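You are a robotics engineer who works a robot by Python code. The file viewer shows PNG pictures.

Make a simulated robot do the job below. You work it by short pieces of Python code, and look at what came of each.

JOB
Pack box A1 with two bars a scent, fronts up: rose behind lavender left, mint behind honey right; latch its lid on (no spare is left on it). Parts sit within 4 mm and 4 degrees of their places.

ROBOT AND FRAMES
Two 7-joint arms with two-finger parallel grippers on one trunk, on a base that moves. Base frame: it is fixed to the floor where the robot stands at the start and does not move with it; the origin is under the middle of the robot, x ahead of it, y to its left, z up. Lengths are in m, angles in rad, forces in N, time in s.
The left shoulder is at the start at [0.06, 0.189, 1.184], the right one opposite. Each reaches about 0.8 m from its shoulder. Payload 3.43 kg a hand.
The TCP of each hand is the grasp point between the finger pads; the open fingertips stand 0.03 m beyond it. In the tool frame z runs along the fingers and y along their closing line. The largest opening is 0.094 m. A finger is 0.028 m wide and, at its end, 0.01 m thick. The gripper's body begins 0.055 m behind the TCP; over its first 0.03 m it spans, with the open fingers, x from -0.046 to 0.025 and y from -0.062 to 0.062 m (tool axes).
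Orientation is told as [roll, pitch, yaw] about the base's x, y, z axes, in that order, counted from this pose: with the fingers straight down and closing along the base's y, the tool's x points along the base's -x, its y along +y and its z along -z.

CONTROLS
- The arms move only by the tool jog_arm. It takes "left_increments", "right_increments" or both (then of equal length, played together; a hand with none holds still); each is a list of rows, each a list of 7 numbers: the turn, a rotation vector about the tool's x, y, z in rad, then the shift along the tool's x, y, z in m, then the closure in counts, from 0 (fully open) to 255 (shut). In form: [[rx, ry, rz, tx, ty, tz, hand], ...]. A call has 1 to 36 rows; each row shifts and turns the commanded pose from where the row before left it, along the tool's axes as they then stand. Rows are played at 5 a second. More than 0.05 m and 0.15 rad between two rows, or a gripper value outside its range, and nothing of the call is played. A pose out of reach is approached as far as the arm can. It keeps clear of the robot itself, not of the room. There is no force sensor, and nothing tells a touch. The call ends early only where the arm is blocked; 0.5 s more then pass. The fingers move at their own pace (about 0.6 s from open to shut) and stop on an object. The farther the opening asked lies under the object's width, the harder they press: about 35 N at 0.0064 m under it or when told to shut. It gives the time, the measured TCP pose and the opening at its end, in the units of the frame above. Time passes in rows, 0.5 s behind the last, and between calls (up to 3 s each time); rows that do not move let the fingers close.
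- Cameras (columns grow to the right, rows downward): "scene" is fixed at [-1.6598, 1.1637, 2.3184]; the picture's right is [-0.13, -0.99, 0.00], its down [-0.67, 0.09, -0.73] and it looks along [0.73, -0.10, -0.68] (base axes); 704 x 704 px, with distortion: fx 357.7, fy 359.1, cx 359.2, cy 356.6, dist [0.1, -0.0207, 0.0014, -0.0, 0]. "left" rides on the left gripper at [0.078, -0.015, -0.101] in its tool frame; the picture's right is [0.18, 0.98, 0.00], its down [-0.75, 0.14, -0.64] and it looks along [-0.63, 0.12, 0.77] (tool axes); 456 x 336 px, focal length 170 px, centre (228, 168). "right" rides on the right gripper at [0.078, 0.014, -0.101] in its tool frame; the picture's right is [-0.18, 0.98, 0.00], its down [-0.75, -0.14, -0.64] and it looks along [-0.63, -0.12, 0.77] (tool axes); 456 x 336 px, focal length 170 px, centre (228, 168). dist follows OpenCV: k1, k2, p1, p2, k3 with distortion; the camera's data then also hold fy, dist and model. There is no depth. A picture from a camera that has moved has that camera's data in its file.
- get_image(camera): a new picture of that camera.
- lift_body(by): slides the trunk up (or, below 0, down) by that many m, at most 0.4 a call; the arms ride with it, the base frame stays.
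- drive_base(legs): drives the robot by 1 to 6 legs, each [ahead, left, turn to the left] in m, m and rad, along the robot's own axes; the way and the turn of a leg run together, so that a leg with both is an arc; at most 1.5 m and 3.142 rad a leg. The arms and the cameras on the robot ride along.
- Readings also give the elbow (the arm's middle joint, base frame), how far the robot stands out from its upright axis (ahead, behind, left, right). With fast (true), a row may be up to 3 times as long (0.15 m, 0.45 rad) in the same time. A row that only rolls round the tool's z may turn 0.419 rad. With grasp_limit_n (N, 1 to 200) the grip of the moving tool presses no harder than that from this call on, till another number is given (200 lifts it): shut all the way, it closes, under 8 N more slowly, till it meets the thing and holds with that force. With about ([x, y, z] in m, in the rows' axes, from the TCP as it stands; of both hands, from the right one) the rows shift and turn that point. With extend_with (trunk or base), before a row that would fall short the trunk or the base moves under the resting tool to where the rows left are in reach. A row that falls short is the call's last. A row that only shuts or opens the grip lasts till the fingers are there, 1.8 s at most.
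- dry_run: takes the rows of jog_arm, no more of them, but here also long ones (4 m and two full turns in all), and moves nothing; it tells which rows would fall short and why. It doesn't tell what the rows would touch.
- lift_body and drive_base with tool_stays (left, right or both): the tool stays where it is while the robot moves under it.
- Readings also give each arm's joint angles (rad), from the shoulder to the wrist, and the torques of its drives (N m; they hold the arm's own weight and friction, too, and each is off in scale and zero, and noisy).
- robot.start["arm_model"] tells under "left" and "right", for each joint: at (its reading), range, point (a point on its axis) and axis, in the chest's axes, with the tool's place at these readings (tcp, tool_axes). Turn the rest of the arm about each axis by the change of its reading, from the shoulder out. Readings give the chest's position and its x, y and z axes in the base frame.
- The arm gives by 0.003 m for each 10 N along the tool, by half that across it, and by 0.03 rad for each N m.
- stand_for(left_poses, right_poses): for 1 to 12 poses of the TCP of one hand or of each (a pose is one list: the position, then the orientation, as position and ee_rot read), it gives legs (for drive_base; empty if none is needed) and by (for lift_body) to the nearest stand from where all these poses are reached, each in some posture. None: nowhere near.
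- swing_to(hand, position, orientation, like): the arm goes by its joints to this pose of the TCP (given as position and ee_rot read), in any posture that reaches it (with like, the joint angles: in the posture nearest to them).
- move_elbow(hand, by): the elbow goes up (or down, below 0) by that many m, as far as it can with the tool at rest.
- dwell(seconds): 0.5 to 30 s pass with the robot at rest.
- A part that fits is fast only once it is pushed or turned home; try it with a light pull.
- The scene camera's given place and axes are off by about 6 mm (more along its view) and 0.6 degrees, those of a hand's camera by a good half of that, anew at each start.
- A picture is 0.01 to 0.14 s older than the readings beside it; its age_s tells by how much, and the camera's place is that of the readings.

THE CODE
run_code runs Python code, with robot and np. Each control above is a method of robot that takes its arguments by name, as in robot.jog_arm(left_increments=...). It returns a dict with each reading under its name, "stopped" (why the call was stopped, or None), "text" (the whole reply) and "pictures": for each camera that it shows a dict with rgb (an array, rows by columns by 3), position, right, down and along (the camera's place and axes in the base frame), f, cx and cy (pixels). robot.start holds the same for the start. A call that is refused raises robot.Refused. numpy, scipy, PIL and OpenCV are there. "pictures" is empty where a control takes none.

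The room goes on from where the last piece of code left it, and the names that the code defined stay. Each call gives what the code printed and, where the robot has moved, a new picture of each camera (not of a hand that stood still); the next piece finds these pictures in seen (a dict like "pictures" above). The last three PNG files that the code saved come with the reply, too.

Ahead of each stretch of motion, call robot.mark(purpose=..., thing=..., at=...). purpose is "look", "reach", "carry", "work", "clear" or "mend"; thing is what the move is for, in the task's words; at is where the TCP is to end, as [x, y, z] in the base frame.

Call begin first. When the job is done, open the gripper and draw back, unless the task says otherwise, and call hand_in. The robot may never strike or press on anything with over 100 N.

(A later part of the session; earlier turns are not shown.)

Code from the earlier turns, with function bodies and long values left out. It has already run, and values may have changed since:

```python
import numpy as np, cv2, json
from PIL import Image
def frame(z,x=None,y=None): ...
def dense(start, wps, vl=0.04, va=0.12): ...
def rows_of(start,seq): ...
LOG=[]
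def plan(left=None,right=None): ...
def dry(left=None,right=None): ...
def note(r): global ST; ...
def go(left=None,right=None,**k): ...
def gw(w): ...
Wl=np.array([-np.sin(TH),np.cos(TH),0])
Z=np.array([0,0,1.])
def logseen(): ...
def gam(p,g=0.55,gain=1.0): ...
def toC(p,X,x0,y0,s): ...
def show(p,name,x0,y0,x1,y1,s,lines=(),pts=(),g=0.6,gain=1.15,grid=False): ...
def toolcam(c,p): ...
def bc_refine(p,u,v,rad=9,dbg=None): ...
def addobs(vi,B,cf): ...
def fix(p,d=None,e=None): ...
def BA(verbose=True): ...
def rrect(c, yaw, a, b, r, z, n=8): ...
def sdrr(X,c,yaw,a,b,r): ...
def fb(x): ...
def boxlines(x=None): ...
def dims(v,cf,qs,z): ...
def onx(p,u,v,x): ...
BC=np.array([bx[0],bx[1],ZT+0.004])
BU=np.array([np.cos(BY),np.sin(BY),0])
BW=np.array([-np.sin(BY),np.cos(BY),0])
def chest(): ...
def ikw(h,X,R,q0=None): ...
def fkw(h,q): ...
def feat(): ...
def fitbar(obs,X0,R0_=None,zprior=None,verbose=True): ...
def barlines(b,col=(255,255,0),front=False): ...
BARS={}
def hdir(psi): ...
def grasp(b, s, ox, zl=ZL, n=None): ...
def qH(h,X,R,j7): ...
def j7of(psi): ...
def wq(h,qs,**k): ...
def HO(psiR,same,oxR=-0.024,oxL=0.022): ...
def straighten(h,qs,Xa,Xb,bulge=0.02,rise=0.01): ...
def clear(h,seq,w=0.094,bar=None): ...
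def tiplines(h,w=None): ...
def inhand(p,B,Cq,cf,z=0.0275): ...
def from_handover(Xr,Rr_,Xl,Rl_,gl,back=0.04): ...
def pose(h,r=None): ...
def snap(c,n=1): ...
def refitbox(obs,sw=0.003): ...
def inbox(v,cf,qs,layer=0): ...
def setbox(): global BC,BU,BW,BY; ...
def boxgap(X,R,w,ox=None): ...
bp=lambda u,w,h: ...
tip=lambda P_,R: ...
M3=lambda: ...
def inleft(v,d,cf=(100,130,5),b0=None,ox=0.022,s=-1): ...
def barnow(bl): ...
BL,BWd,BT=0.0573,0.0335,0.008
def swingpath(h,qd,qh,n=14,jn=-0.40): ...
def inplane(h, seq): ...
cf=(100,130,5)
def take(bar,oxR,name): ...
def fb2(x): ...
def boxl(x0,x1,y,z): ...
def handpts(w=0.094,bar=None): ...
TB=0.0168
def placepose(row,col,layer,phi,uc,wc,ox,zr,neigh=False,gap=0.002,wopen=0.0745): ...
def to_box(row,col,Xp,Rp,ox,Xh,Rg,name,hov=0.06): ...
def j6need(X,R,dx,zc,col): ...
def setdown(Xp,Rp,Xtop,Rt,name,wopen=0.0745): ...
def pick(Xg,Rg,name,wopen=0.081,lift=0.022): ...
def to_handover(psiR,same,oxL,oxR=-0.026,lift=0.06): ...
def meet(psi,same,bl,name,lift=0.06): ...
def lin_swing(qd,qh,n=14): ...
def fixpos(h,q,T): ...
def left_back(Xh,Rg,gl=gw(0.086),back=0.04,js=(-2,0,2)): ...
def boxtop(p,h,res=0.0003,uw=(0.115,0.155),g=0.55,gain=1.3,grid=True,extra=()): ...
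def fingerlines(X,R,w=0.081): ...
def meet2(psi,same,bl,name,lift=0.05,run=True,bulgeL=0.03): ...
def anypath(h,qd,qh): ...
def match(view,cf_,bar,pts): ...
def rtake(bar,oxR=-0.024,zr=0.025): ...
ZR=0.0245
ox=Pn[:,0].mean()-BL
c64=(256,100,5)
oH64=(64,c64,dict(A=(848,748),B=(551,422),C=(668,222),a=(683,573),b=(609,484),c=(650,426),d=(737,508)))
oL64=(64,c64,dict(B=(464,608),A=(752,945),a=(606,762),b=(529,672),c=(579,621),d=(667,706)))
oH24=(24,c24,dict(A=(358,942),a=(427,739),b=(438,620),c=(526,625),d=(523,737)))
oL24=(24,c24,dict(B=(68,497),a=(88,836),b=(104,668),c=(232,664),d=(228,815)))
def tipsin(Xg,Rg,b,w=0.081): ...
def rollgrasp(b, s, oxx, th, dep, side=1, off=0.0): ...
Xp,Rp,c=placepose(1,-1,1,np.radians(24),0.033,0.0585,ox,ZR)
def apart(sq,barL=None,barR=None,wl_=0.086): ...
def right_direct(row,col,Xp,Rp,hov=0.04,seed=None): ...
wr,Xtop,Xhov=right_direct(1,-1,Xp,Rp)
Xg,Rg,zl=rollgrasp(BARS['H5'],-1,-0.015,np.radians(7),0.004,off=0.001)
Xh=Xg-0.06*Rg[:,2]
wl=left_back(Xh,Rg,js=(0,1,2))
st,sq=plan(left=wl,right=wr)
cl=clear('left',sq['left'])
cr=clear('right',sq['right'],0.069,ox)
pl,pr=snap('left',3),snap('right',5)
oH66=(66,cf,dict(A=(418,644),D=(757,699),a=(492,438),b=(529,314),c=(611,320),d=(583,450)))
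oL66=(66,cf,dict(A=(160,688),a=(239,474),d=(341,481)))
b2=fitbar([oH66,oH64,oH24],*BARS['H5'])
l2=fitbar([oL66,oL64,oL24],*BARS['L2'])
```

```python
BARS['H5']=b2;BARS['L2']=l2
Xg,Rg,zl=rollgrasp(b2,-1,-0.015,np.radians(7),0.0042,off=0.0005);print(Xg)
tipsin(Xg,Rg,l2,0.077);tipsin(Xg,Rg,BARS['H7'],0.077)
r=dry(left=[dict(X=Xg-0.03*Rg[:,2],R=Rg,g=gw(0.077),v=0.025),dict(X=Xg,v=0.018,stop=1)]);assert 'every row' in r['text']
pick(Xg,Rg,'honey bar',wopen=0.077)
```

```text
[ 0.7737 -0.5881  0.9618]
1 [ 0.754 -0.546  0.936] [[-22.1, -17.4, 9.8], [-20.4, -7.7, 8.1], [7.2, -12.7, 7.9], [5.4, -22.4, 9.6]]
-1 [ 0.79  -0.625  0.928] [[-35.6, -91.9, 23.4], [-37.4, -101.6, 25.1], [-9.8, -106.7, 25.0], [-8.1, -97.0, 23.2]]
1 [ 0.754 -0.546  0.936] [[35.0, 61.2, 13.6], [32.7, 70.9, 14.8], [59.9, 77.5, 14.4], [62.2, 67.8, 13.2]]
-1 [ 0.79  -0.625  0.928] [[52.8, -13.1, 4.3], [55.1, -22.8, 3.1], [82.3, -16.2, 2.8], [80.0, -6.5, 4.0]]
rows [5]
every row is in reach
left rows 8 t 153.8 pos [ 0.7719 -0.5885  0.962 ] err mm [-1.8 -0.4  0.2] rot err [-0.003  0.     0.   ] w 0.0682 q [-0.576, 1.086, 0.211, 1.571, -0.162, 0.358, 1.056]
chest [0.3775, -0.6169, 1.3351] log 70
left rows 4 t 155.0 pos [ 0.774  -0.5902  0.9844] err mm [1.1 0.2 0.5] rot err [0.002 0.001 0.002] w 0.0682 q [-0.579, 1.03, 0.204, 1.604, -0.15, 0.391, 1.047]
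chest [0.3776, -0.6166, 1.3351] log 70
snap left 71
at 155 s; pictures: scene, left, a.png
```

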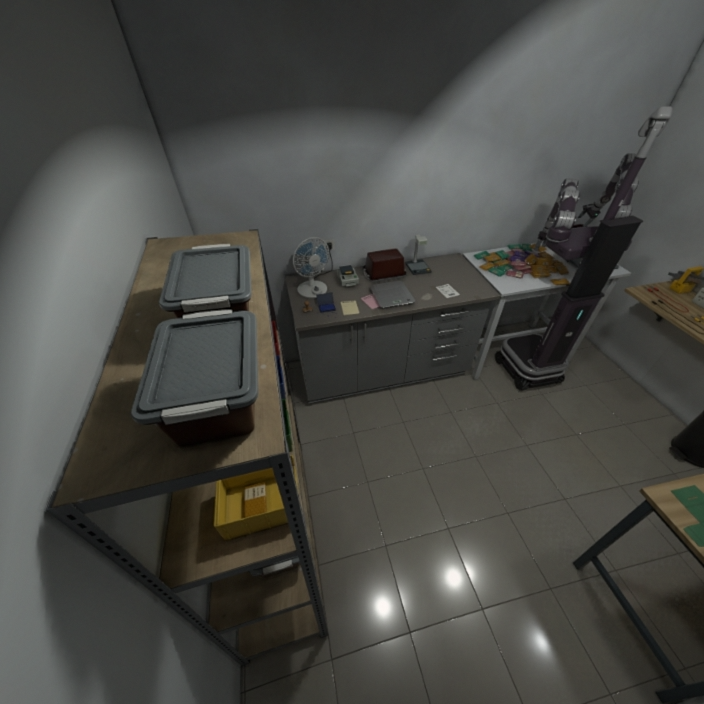

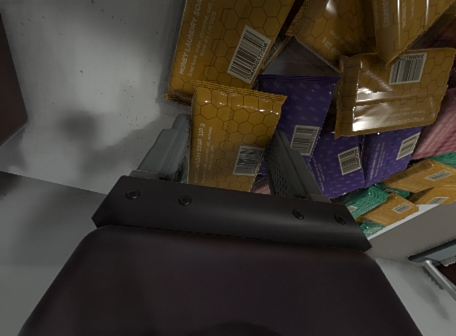

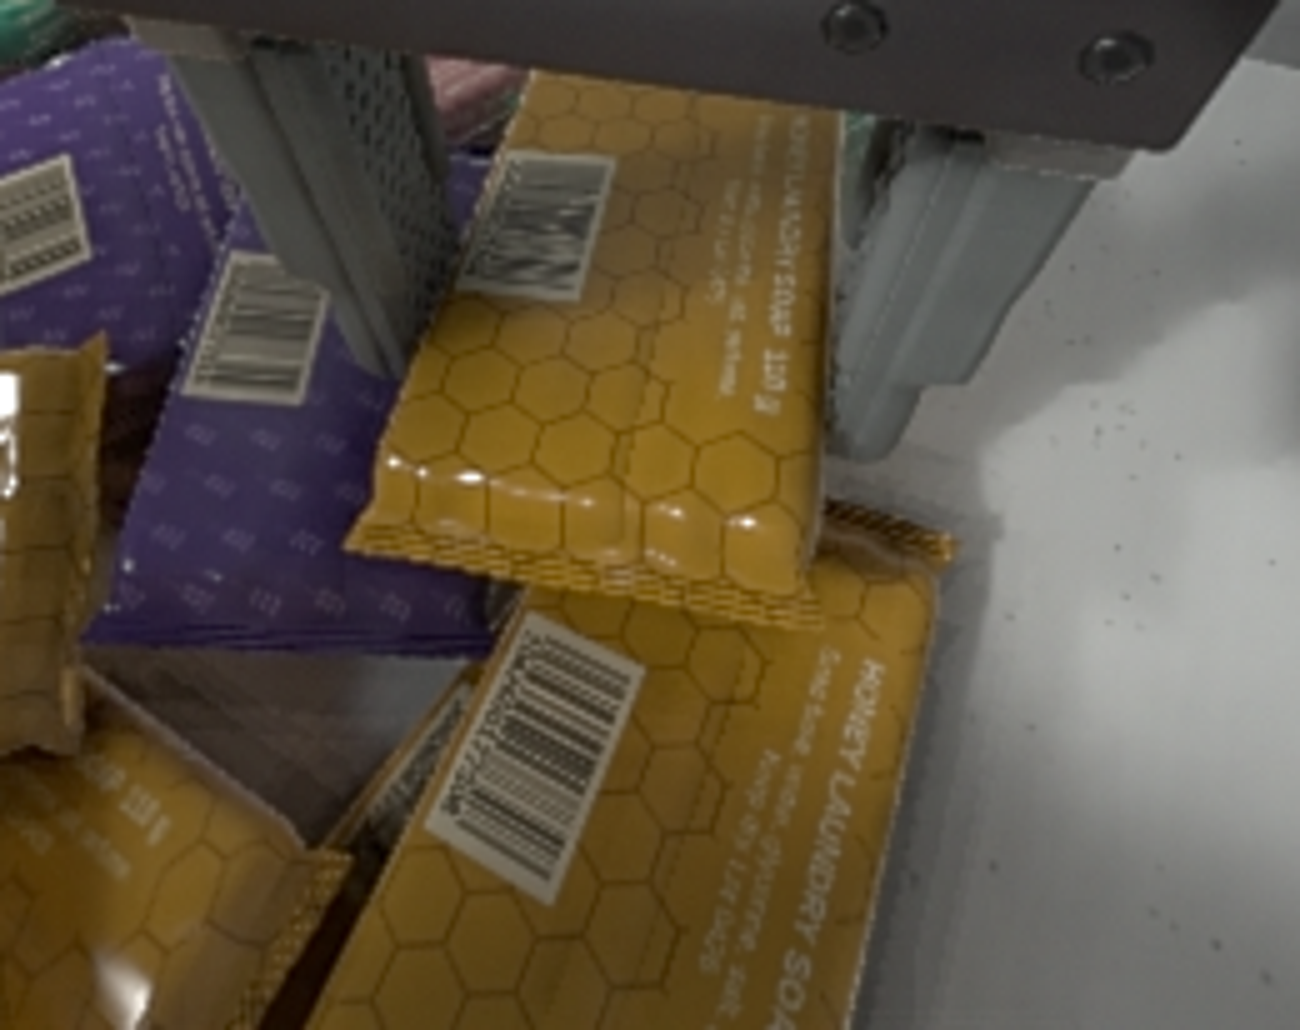

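```python
bl=inleft(71,dict(A=(344,548),D=(824,631),a=(455,288),b=(506,149),c=(616,157),d=(578,301)),ox=-0.015,s=-1)
meet2(-15,False,bl,'honey bar',bulgeL=0.01,run=False)
```

```text
c [-0.0145 -0.0002  0.0212] x [-1.     0.01   0.014] y [0.011 0.997 0.076] n [-0.013  0.077 -0.997] sd [0.7 0.4 1.2] [2.  1.1 0.6] res 0.9 0.38
twist -2.89 -0.01 max j4 2.23 min j2 0.46
left min z [0.956 0.982 1.004 1.012 1.017 1.023 1.029 1.034 1.04  1.046 1.052 1.058 1.064 1.069 1.074 1.078 1.081 1.084 1.086 1.087 1.088 1.082 1.062 1.042 1.027 1.022] over box 9.0 right min z over box 1.077 depth 0.522
hands apart [0.025 0.029 0.02  0.011 0.01  0.012 0.015 0.026 0.037 0.041]
rows [26, 26]
every row is in reach
at 155 s; pictures: scene
```

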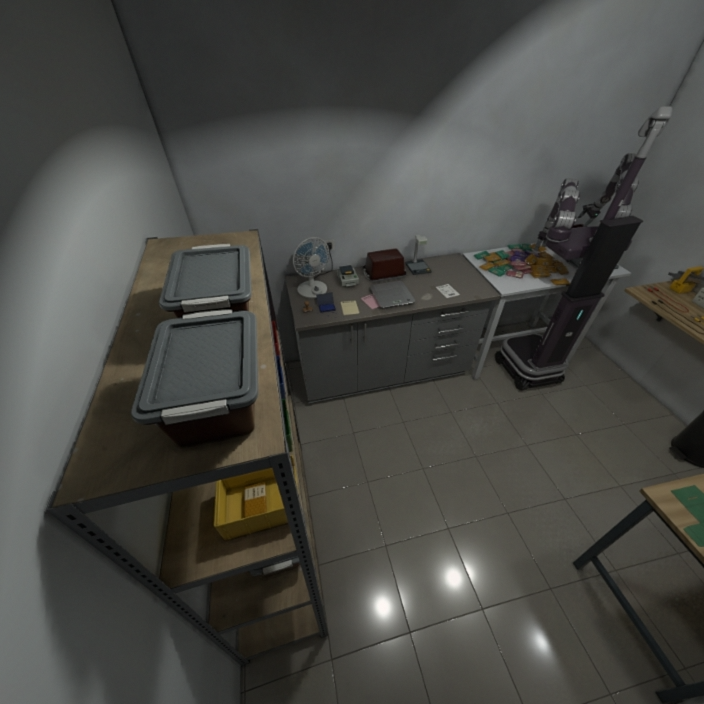

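```python
def meetplan(psi,same,bl,lift=0.05,bulgeL=0.01,hold=0,vr=0.045,wr_=0.14):
    XL,RL,XR,RR,jl,jr=HO(np.radians(psi),same,-0.026,abs(bl[0][0]))
    X,R=pose('left');Xu2=X+lift*Z
    qd,_=ikw('left',Xu2,R);qs=straighten('left',anypath('left',qd,qH('left',XL,RL,jl)),Xu2,XL,bulgeL)
    wl=wq('left',qs);wl[-1].update(X=XL,R=RL);wl[0]['v']=0.03
    X,R=pose('right')
    qd,_=ikw('right',X,R);XP=XR-0.05*Wl;qr=straighten('right',anypath('right',qd,qH('right',XP,RR,jr)),X,XP,0.02,0.02)
    wr=wq('right',qr[1:]);wr[-1].update(X=XP,R=RR)
    for w in wr:w.update(g=gw(0.086),v=vr,w=wr_)
    if hold: wr=[dict(hold=hold)]+wr
    print('twist',round(qs[-1][4]+qs[-1][6]-qs[0][4]-qs[0][6],2),round(qr[-1][4]+qr[-1][6]-qr[0][4]-qr[0][6],2),qr[-1].round(2))
    st,sq=plan(left=wl,right=wr)
    cl=clear('left',sq['left'],bar=bl[0][0]);cr=clear('right',sq['right'])
    print('left min z',cl[:,0].round(3),'over box',cl[:,1].min().round(3),'right min z over box',cr[:,1].min().round(3),'depth',max(cl[:,2].max(),cr[:,2].max()).round(3))
    gap=[((handpts(0.07,bl[0][0])@a[1].T+a[0])@Wl).min()-((handpts()@b[1].T+b[0])@Wl).max() for a,b in zip(sq['left'],sq['right'])];print('sideways gap',np.round(gap,3))
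    r=dry(left=wl,right=wr);assert 'every row' in r['text'];assert cl[:,1].min()>1.055 and cr[:,1].min()>1.055
    return wl,wr
def meetrun(wl,wr,bl,name):
    robot.mark(purpose="carry",thing=name+", to the right hand to turn it front up",at=[float(a) for a in wl[-1]['X']])
    r=go(left=wl,right=wr)
    pl,pr=snap('left',2),snap('right',2)
    bar=barnow(bl)
    show(fix(pl),'a.png',100,130,360,336,5,barlines(bar),g=0.8)
    show(fix(pr),'b.png',100,130,360,336,5,barlines(bar,front=True)+tiplines('left'),g=0.8)
    return bar
wl,wr=meetplan(-15,False,bl,hold=8,vr=0.017,wr_=0.09)
```

```text
twist -2.89 -0.01 [ 0.29  0.83  0.47  1.84 -1.86 -1.57  2.88]
left min z [0.956 0.982 1.004 1.012 1.017 1.023 1.029 1.034 1.04  1.046 1.052 1.058 1.064 1.069 1.074 1.078 1.081 1.084 1.086 1.087 1.088 1.082 1.062 1.042 1.027 1.022
 1.022 1.022 1.022] over box 9.0 right min z over box 1.073 depth 0.523
sideways gap [0.138 0.139 0.145 0.157 0.167 0.17  0.171 0.174 0.174 0.172 0.169 0.163 0.153 0.144 0.138 0.133 0.119 0.104 0.092 0.082 0.075 0.07  0.067 0.065 0.063 0.056
 0.047 0.038 0.035]
rows [29, 29]
every row is in reach
at 155 s; pictures: scene
```

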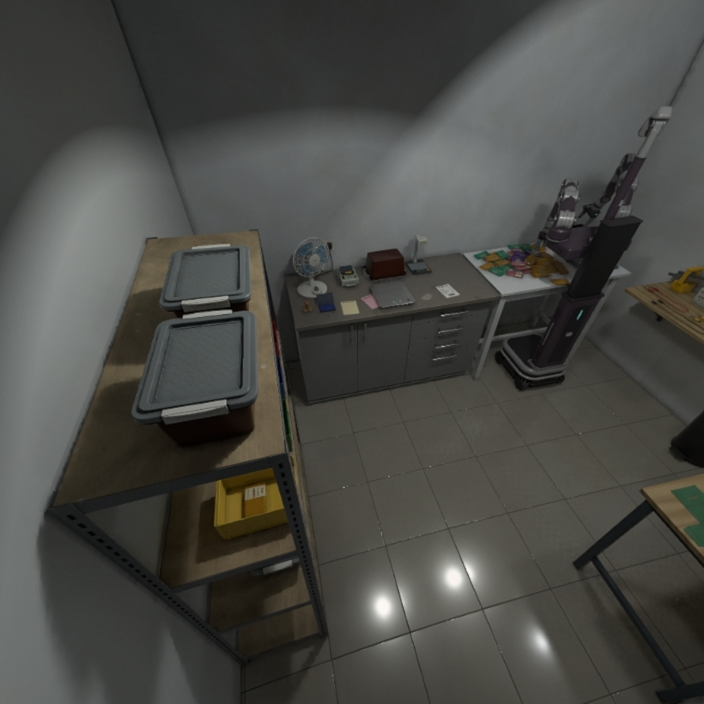

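```python
wl,wr=meetplan(-21,False,bl,hold=6,vr=0.017,wr_=0.09)
bar=meetrun(wl,wr,bl,'honey bar')
```

```text
twist -2.99 -0.13 [ 0.29  0.83  0.47  1.84 -1.86 -1.57  2.77]
left min z [0.956 0.981 1.003 1.011 1.016 1.022 1.027 1.033 1.038 1.044 1.05  1.056 1.062 1.067 1.072 1.077 1.081 1.084 1.085 1.086 1.086 1.086 1.079 1.06  1.041 1.027
 1.023] over box 9.0 right min z over box 1.073 depth 0.523
sideways gap [0.138 0.138 0.145 0.156 0.166 0.17  0.169 0.166 0.164 0.162 0.16  0.157 0.148 0.139 0.124 0.104 0.086 0.071 0.06  0.051 0.044 0.04  0.037 0.035 0.035 0.035
 0.035]
rows [27, 27]
every row is in reach
left rows 27 t 160.8 pos [ 0.7448 -0.5507  1.1419] err mm [-1.4  0.7  0.4] rot err [ 0.004 -0.003  0.003] w 0.0682 q [0.127, 0.944, 0.489, 1.747, -1.696, -1.562, -0.408]
right rows 27 t 160.8 pos [ 0.7422 -0.6528  1.1805] err mm [ 0.  -2.   1.2] rot err [-0.001  0.004 -0.003] w 0.086 q [0.304, 0.991, 0.162, 2.042, -1.869, -1.553, 2.723]
chest [0.3779, -0.6127, 1.3335] log 71
snap left 72
snap right 73
at 161 s; pictures: scene, right, left, a.png, b.png
```

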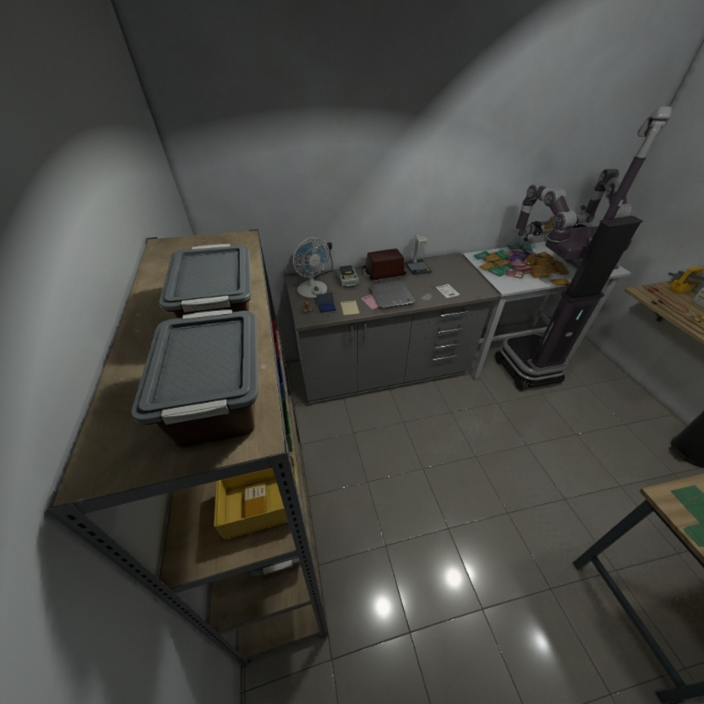

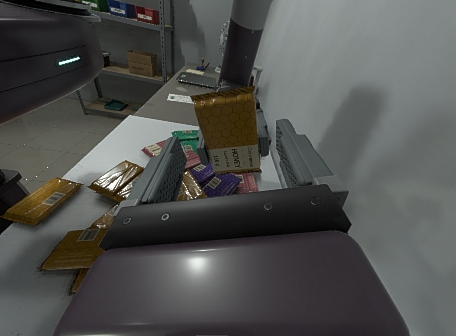

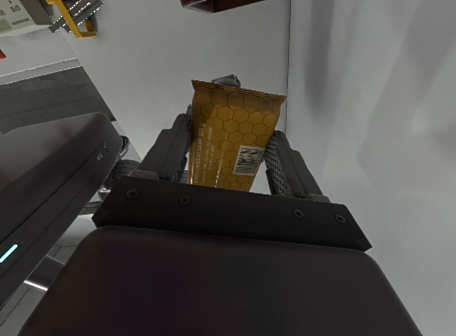

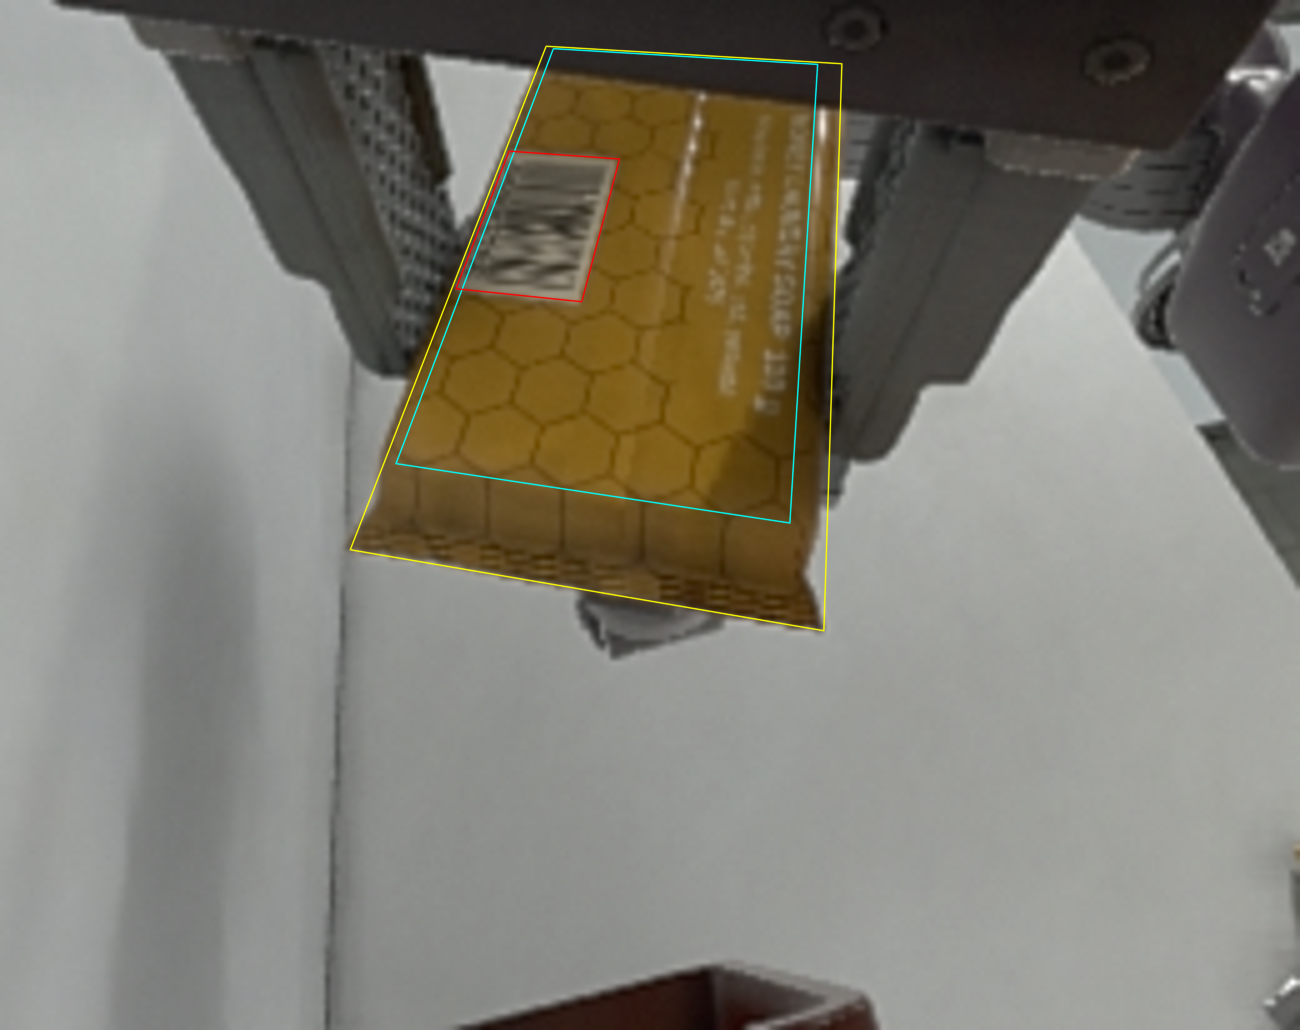

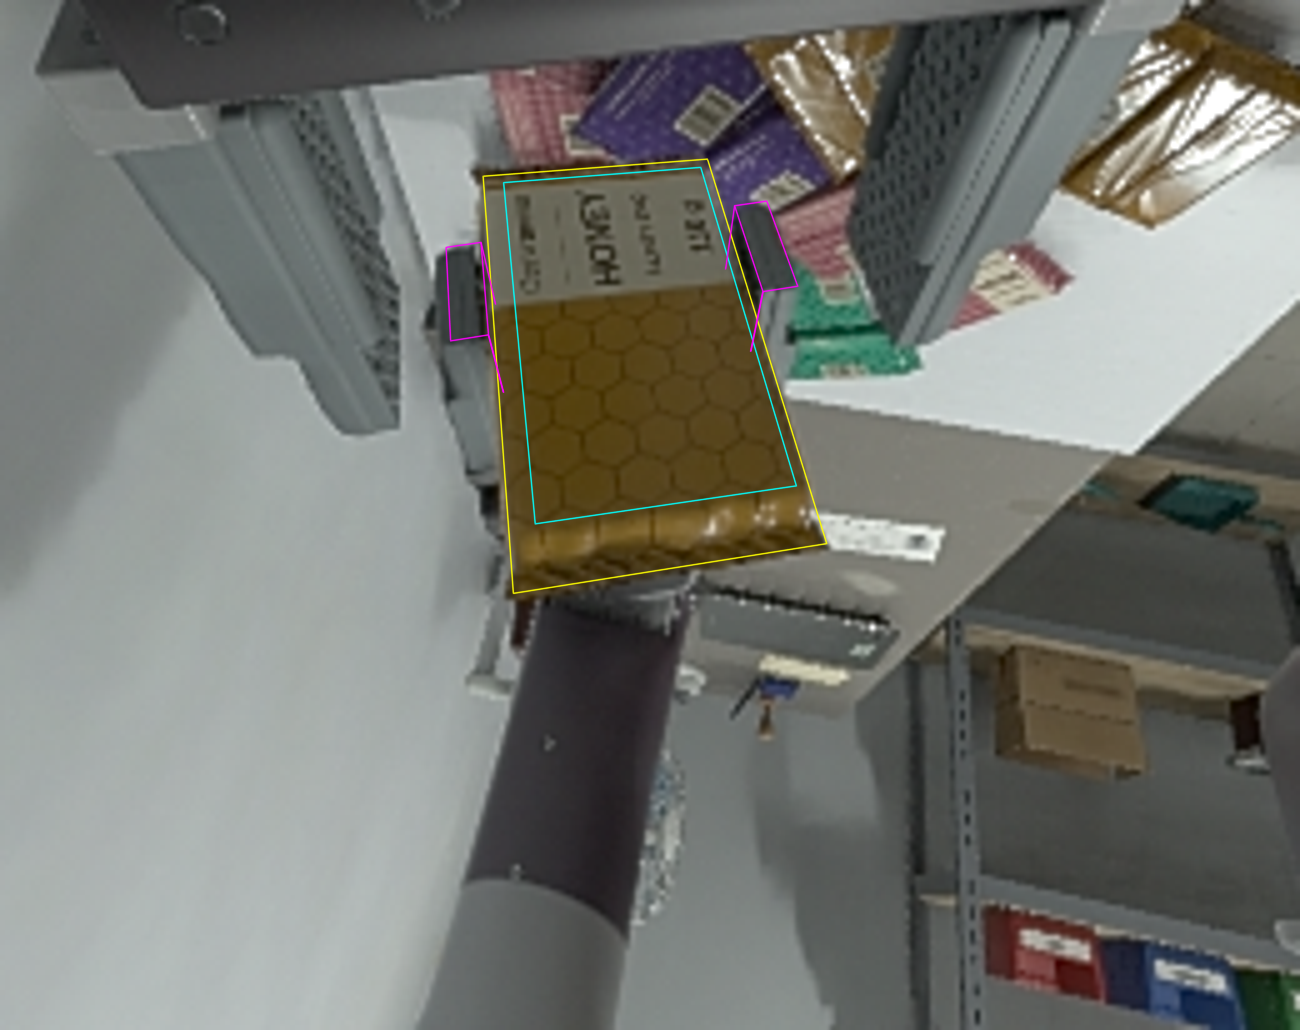

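```python
dR=match(73,cf,bar,[(510,596),(828,545),(475,171),(708,156)]);print(dR)
b2=fitbar([(72,cf,dict(A=(344,548),D=(824,631),a=(455,288),b=(506,149),c=(616,157),d=(578,301))),(73,cf,dR)],*bar)
XL_,RL_=pose('left');print('in left',RL_.T@(b2[0]-XL_),(RL_.T@b2[1]).round(3))
p=take(b2,-0.0255,'honey bar')
show(fix(p),'a.png',100,130,360,336,5,barlines(b2,front=True)+tiplines('left'),g=0.8)
show(fix(LOG[71]),'b.png',0,100,300,336,4,barlines(BARS['L2']),g=0.7)
show(fix(LOG[50]),'c.png',200,100,456,336,5,barlines(BARS['L2']),g=0.7)
```

```text
{'B': (510, 596), 'C': (828, 545), 'A': (475, 171), 'D': (708, 156)}
c [ 0.7423 -0.5718  1.1554] x [-0.347 -0.043  0.937] y [0.937 0.029 0.348] n [-0.043  0.999  0.03 ] sd [0.3 0.9 0.5] [0.9 0.4 1.5] res 1.2 0.52
in left [-0.0146  0.0003  0.0212] [[-1.     0.011 -0.001]
 [ 0.011  0.997  0.071]
 [ 0.002  0.071 -0.997]]
move [-0.0015 -0.0028  0.0561] left tcp in right [-0.0401 -0.0014  0.0457]
rows [7]
every row is in reach
right rows 7 t 164.0 pos [ 0.7341 -0.5962  1.1789] err mm [-0.5  1.1  0.3] rot err [-0.     0.001  0.002] w 0.0682 q [0.129, 0.99, 0.208, 2.084, -1.655, -1.583, 2.634]
chest [0.378, -0.6124, 1.3335] log 73
snap right 74
at 164 s; pictures: scene, right, a.png, b.png, c.png
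```

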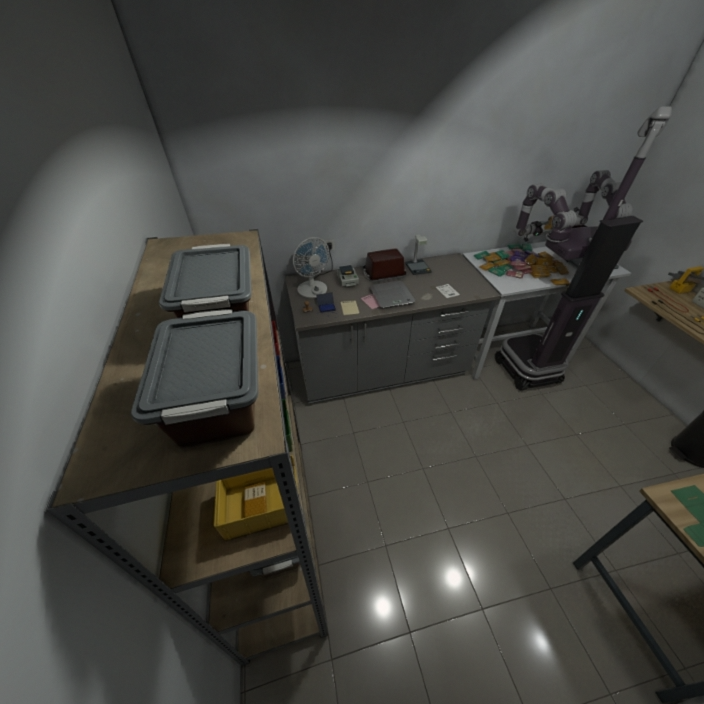

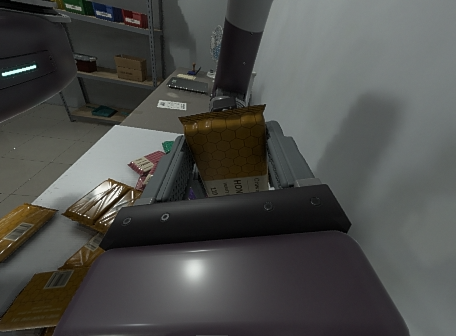

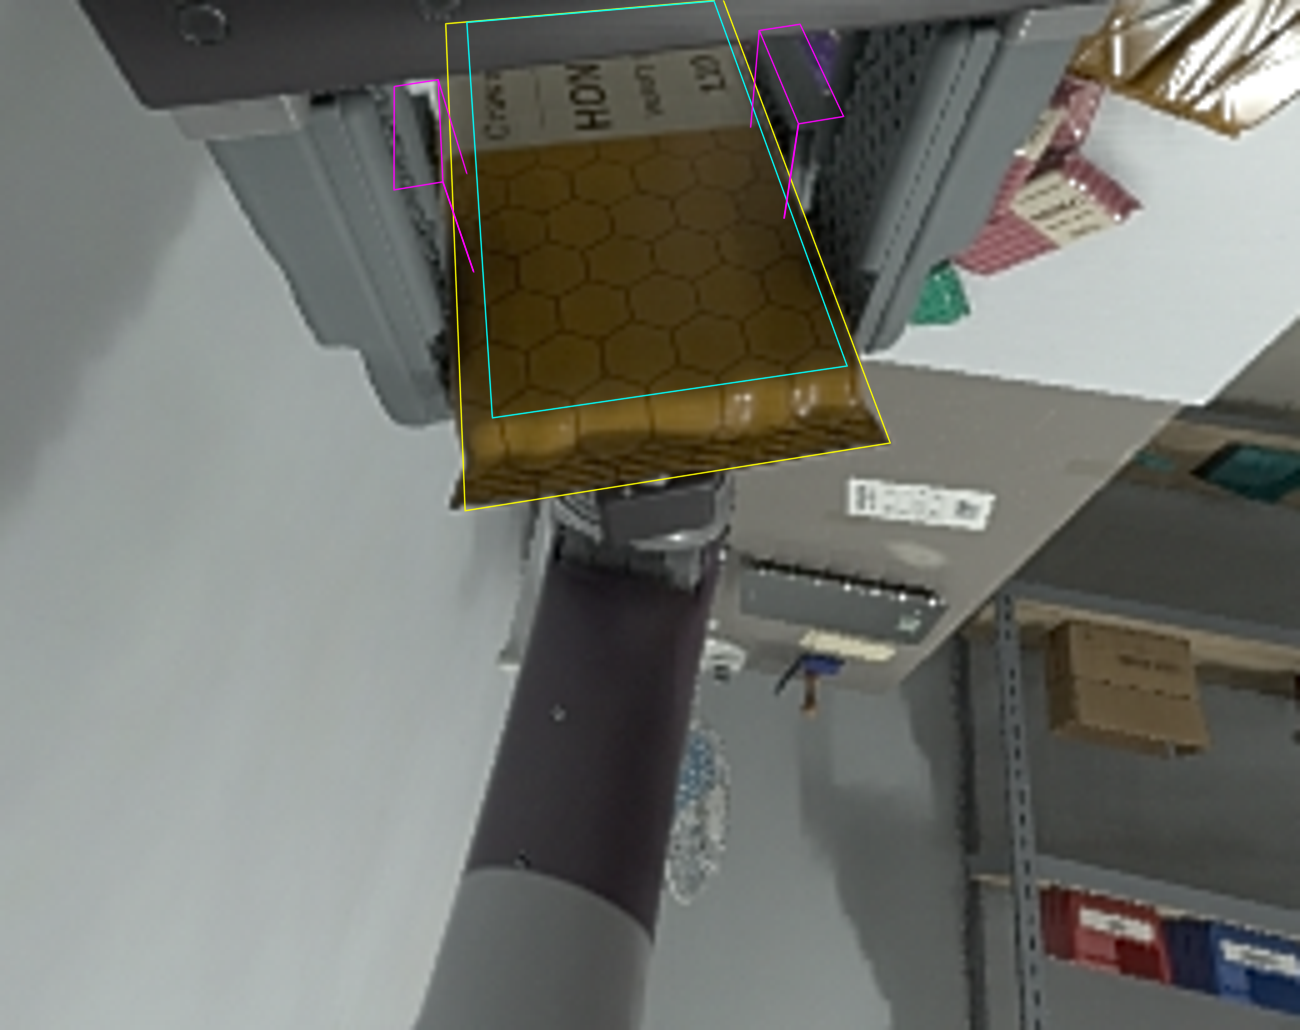

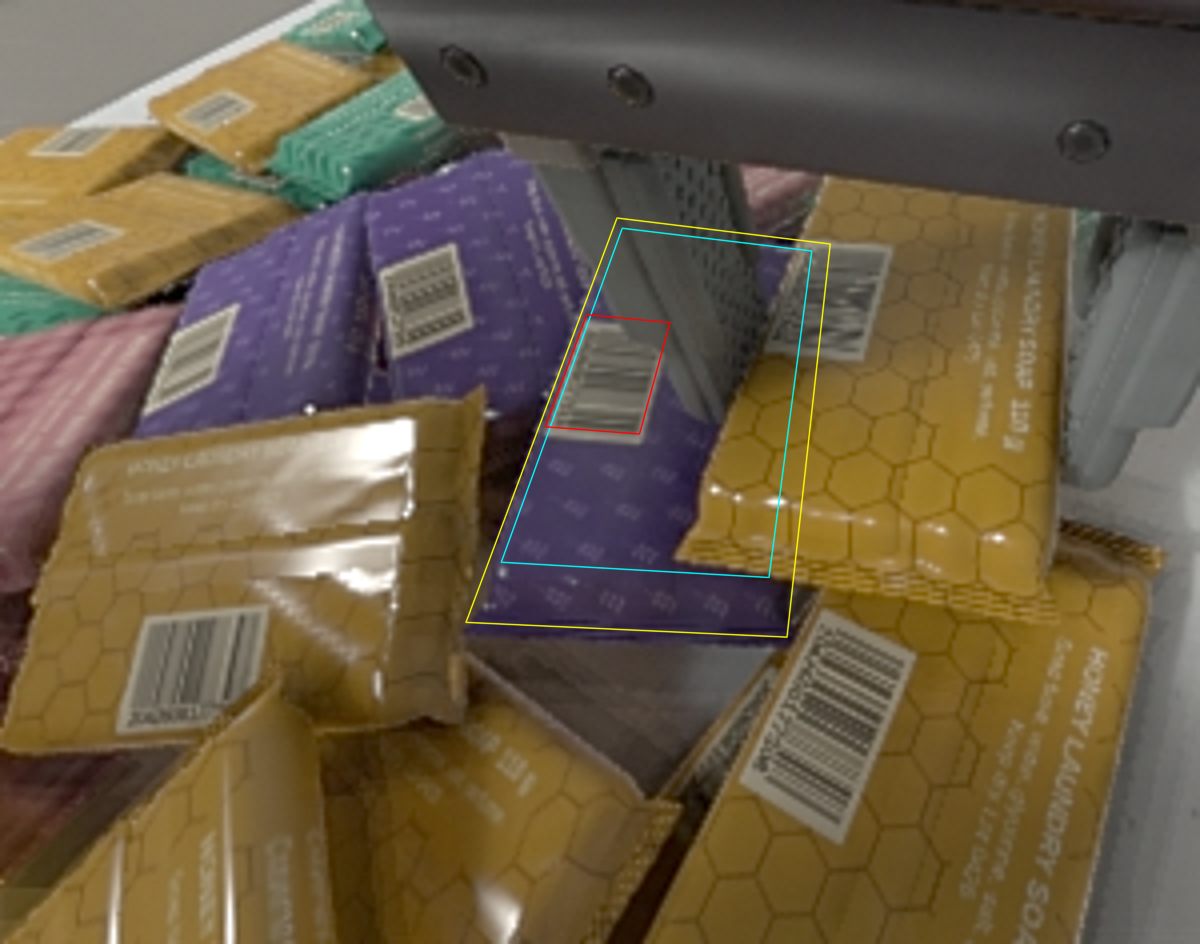

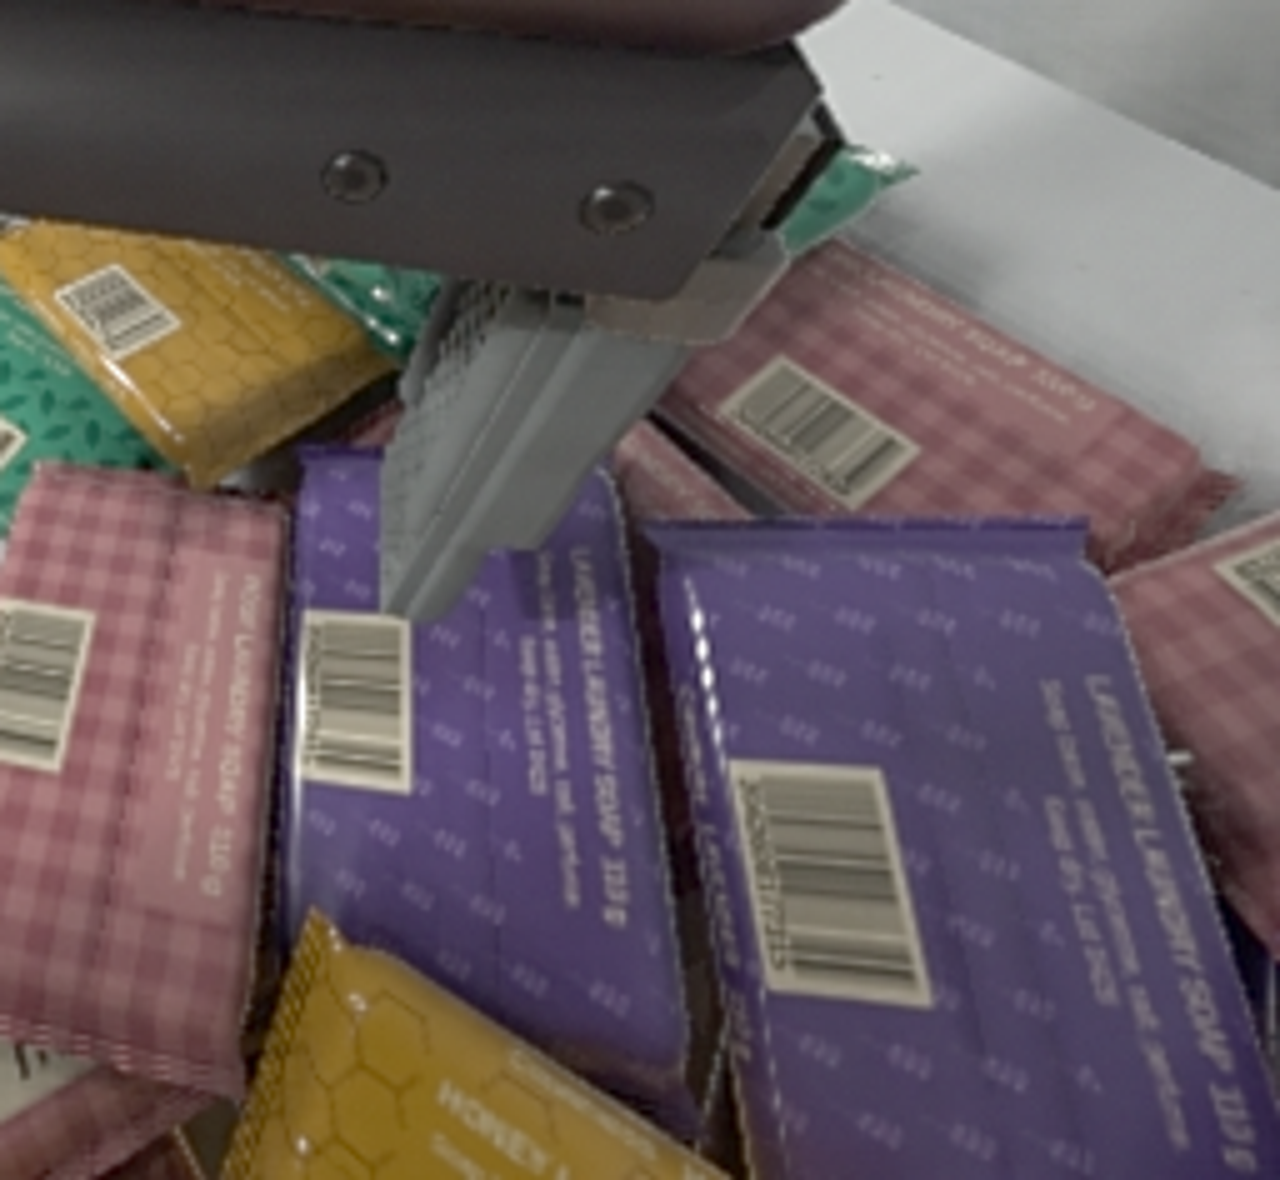

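```python
Pn=inhand(LOG[74],(450,511),(890,443),cf,ZR);ox=Pn[:,0].mean()-BL;print('ox',ox)
BARS['L3']=fitbar([(71,(0,100,4),dict(a=(394,360),b=(379,268),c=(454,243),d=(472,328))),(64,c64,dict(a=(495,838),b=(415,796),c=(419,729),d=(495,768))),(50,(200,100,5),dict(a=(768,990),b=(727,760),c=(881,767),d=(933,1006),B=(642,522),C=(1090,519)))],[0.72,-0.45,0.93])
oL71=(71,(0,100,4),dict(A=(464,631),a=(546,435),d=(644,443)))
BARS['L2']=fitbar([oL71,oL66,oL64,oL24],*BARS['L2'])
for oxx in(0.018,-0.018):
    Xg,Rg=grasp(BARS['L2'],-1,oxx,0.0235);print(oxx,Xg,ikw('left',Xg,Rg,[-0.4,0.7,0.2,1.6,0,0.5,0.8]));tipsin(Xg,Rg,BARS['L3'],0.078);tipsin(Xg,Rg,BARS['H7'],0.078)
Xg,Rg=grasp(BARS['L2'],-1,0.018,0.0235)
show(fix(LOG[24]),'b.png',0,100,200,336,5,barlines(BARS['L2'])+barlines(BARS['L3'],(0,255,0))+fingerlines(Xg,Rg,0.078),g=0.8)
show(fix(LOG[64]),'a.png',256,100,456,336,5,barlines(BARS['L2'])+barlines(BARS['L3'],(0,255,0))+fingerlines(Xg,Rg,0.078),g=0.8)
for ph,uc in((19,0.033),(21,0.0325),(21,0.034),(23,0.034)):
    Xp,Rp,c=placepose(-1,-1,1,np.radians(ph),uc,0.0585,ox,ZR,neigh=True)
    print(ph,uc,boxgap(Xp,Rp,0.0745,ox),ikw('right',Xp,Rp,[0.3,1,0.3,1.3,0,0.6,1.5])[0].round(2),ikw('right',Xp+0.04*Z,Rp,[0.3,1,0.3,1.3,0,0.6,1.5])[0].round(2))
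```

```text
near end in tool [[ 0.0307  0.0355  0.0245]
 [ 0.0322 -0.0347  0.0245]]
ox -0.025841776100536576
c [ 0.7447 -0.4447  0.9323] x [0.445 0.865 0.231] y [-0.888  0.46  -0.016] n [-0.12  -0.198  0.973] sd [0.3 0.3 0.7] [1.8 1.3 0.5] res 4.1 1.6
c [ 0.7508 -0.5279  0.9321] x [0.82  0.57  0.056] y [-0.56   0.777  0.286] n [ 0.119 -0.266  0.957] sd [0.3 0.4 0.5] [1.7 1.3 0.6] res 4.1 1.57
0.018 [ 0.7684 -0.5239  0.9556] (array([-0.512 ,  1.0526,  0.3682,  1.4352, -0.3973,  0.54  ,  1.3878]), np.float64(1.05759349460084e-05))
1 [ 0.74  -0.482  0.939] [[-47.1, -10.9, 16.0], [-42.2, -2.4, 17.9], [-17.8, -15.4, 13.6], [-22.7, -23.9, 11.7]]
-1 [ 0.789 -0.55   0.914] [[-85.3, -77.2, 1.1], [-90.1, -85.7, -0.8], [-65.8, -98.8, -5.2], [-60.9, -90.3, -3.3]]
1 [ 0.74  -0.482  0.939] [[35.4, 125.2, 15.9], [31.4, 133.9, 18.9], [57.1, 145.1, 20.4], [61.0, 136.4, 17.3]]
-1 [ 0.789 -0.55   0.914] [[66.2, 57.6, -7.9], [70.2, 49.0, -10.9], [95.8, 60.1, -9.4], [91.8, 68.8, -6.4]]
-0.018 [ 0.7389 -0.5445  0.9535] (array([-0.5899,  1.0118,  0.4201,  1.4811, -0.3926,  0.495 ,  1.4691]), np.float64(1.2738844827035981e-05))
1 [ 0.711 -0.502  0.937] [[-78.4, 5.9, 21.7], [-73.5, 14.4, 23.6], [-49.2, 1.4, 19.2], [-54.0, -7.1, 17.3]]
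-1 [ 0.76  -0.571  0.912] [[-116.6, -60.5, 6.7], [-121.5, -69.0, 4.8], [-97.1, -82.0, 0.4], [-92.2, -73.5, 2.3]]
1 [ 0.711 -0.502  0.937] [[2.4, 110.9, 14.0], [-1.5, 119.6, 17.0], [24.1, 130.7, 18.5], [28.1, 122.1, 15.4]]
-1 [ 0.76  -0.571  0.912] [[33.3, 43.3, -9.8], [37.2, 34.6, -12.8], [62.8, 45.8, -11.3], [58.9, 54.4, -8.3]]
bar centre height 0.0562 free fall 0.0206
19 0.033 [[3.9, 52.7, 35.6], [14.3, 4.6, 37.4]] [ 0.37  1.08  0.31  1.3  -0.2   0.76  1.3 ] [ 0.37  0.97  0.3   1.37 -0.19  0.8   1.29]
bar centre height 0.0577 free fall 0.021
21 0.0325 [[5.1, 52.7, 35.6], [15.3, 4.7, 37.8]] [ 0.36  1.11  0.29  1.27 -0.2   0.82  1.31] [ 0.36  1.    0.29  1.34 -0.2   0.86  1.29]
bar centre height 0.0577 free fall 0.021
21 0.034 [[3.6, 52.7, 35.6], [13.8, 4.7, 37.8]] [ 0.36  1.11  0.29  1.27 -0.21  0.82  1.31] [ 0.36  1.    0.29  1.35 -0.2   0.86  1.29]
bar centre height 0.0591 free fall 0.0215
23 0.034 [[4.4, 52.7, 35.6], [14.3, 4.7, 38.3]] [ 0.35  1.13  0.27  1.24 -0.21  0.87  1.31] [ 0.35  1.02  0.27  1.32 -0.2   0.91  1.3 ]
at 164 s; pictures: b.png, a.png
```

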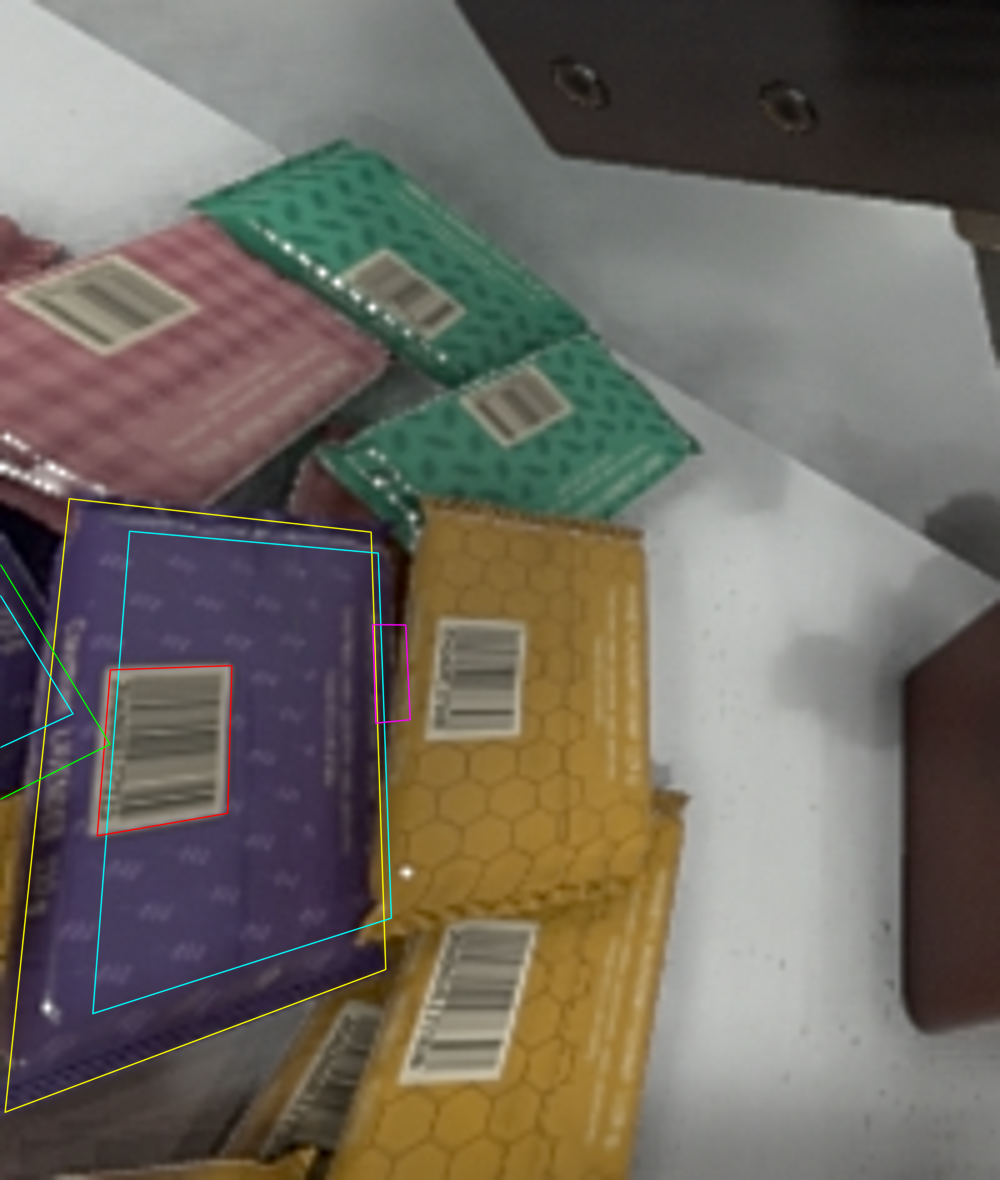

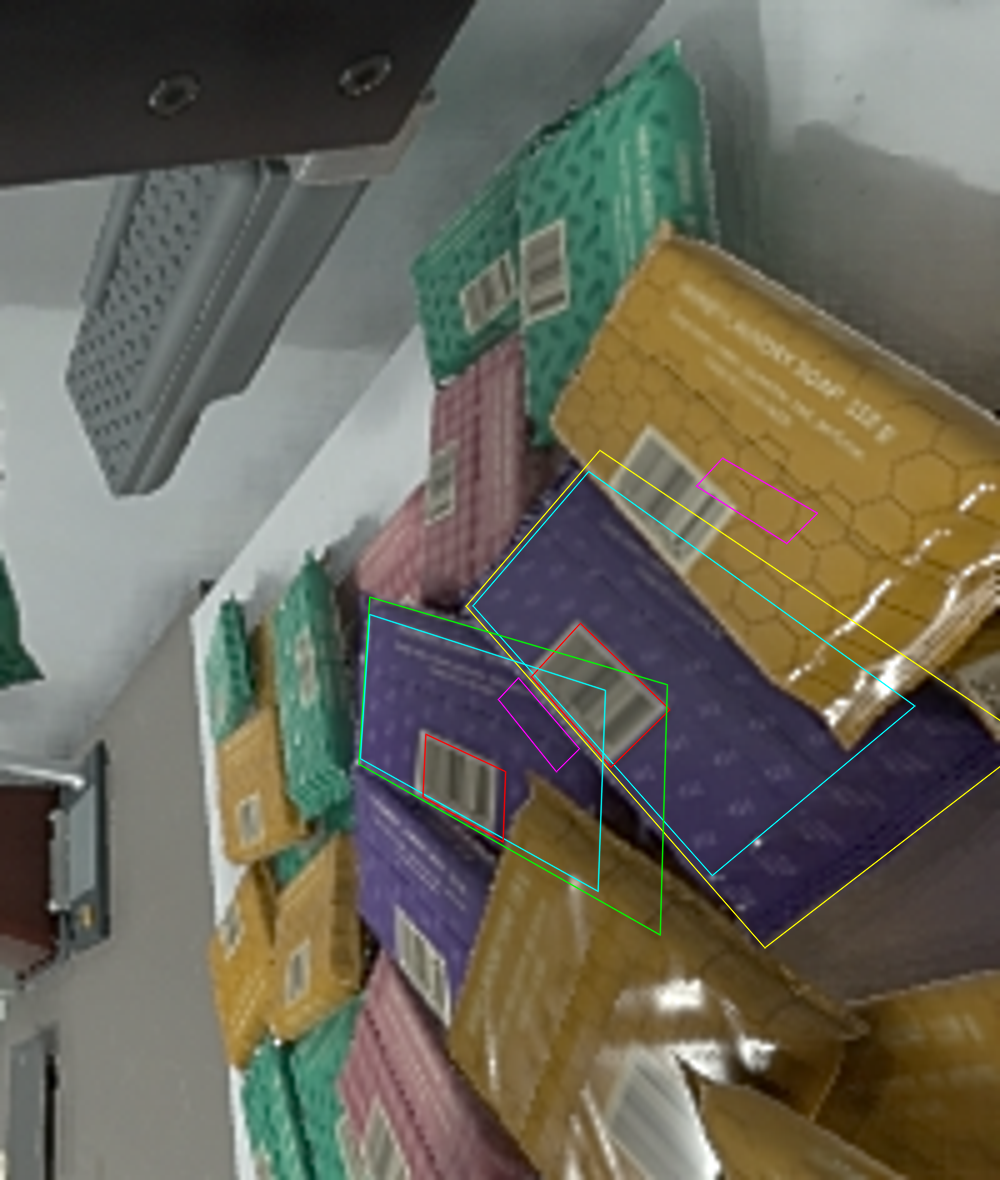

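```python
Xp,Rp,c=placepose(-1,-1,1,np.radians(21),0.0335,0.0585,ox,ZR,neigh=True)
Xg,Rg,zl=rollgrasp(BARS['L2'],1,-0.018,np.radians(3),0.0048,side=-1);print(Xg,zl);tipsin(Xg,Rg,BARS['L3'],0.078)
Xh=Xg-0.06*Rg[:,2]
def right_cross(row,col,Xp,Rp,hov=0.04):
    Rt=frame(-Z*np.cos(0.15)+row*BU*np.sin(0.15),x=-col*BW)
    Xtop=Xp+[0,0,1.125-Xp[2]];Xtop+=(row*0.02-(Xtop-BC)@BU)*BU;Xhov=Xp+hov*Z-row*0.003*BU
    _,wr=from_handover(Xtop,Rt,None,None,gw(0.086))
    wr.append(dict(X=Xhov,R=Rp,v=0.03))
    return wr,Xtop,Rt
wr,Xtop,Rt=right_cross(-1,-1,Xp,Rp)
wl=left_back(Xh,Rg,js=(-2,-1.5))
st,sq=plan(left=wl,right=wr)
print('gaps',[boxgap(X,R,0.069,ox) for X,R,g in sq['right']][-8:])
cl=clear('left',sq['left']);cr=clear('right',sq['right'],0.069,ox);print('left min',cl.min(0),cl[:,2].max(),'right',cr[:,1].round(3));print(apart(sq,None,ox))
r=dry(left=wl,right=wr)
```

```text
bar centre height 0.0577 free fall 0.021
[ 0.7677 -0.5229  0.9558] 0.02339440950961844
1 [ 0.79  -0.551  0.916] [[-60.9, -91.0, -1.4], [-65.8, -99.6, -2.8], [-90.2, -86.6, 1.5], [-85.3, -77.9, 2.9]]
-1 [ 0.74  -0.481  0.937] [[-23.0, -23.7, 9.5], [-18.1, -15.1, 10.9], [-42.5, -2.1, 15.3], [-47.4, -10.7, 13.9]]
left end [-0.52  0.82  0.3   1.63 -0.31  0.59 -1.84] twist 0.05
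gaps [[None, None], [None, None], [None, None], [None, None], [None, None], [[76.1, 82.7, 113.0], [27.6, 13.6, 113.5]], [[15.6, 79.5, 86.2], [23.5, 10.5, 87.3]], [[14.3, 78.4, 76.6], [22.0, 9.4, 77.8]]]
left min [0.9707 9.     0.4561] 0.5382231000944256 right [1.137 1.137 1.13  1.141 1.145 1.152 1.129 1.09  1.095 1.1   1.106 1.113 1.12  1.121 1.116 1.11  1.106 1.104 1.102 1.1   1.093 1.074 1.045 1.014 0.987 0.978]
[0.015 0.013 0.039 0.058 0.071 0.08  0.084 0.09  0.097 0.107 0.118 0.131 0.147 0.154 0.141 0.138 0.149 0.166 0.172 0.178 0.195 0.205 0.2   0.196 0.196 0.196]
rows [26, 26]
every row is in reach
at 164 s; pictures: scene
```

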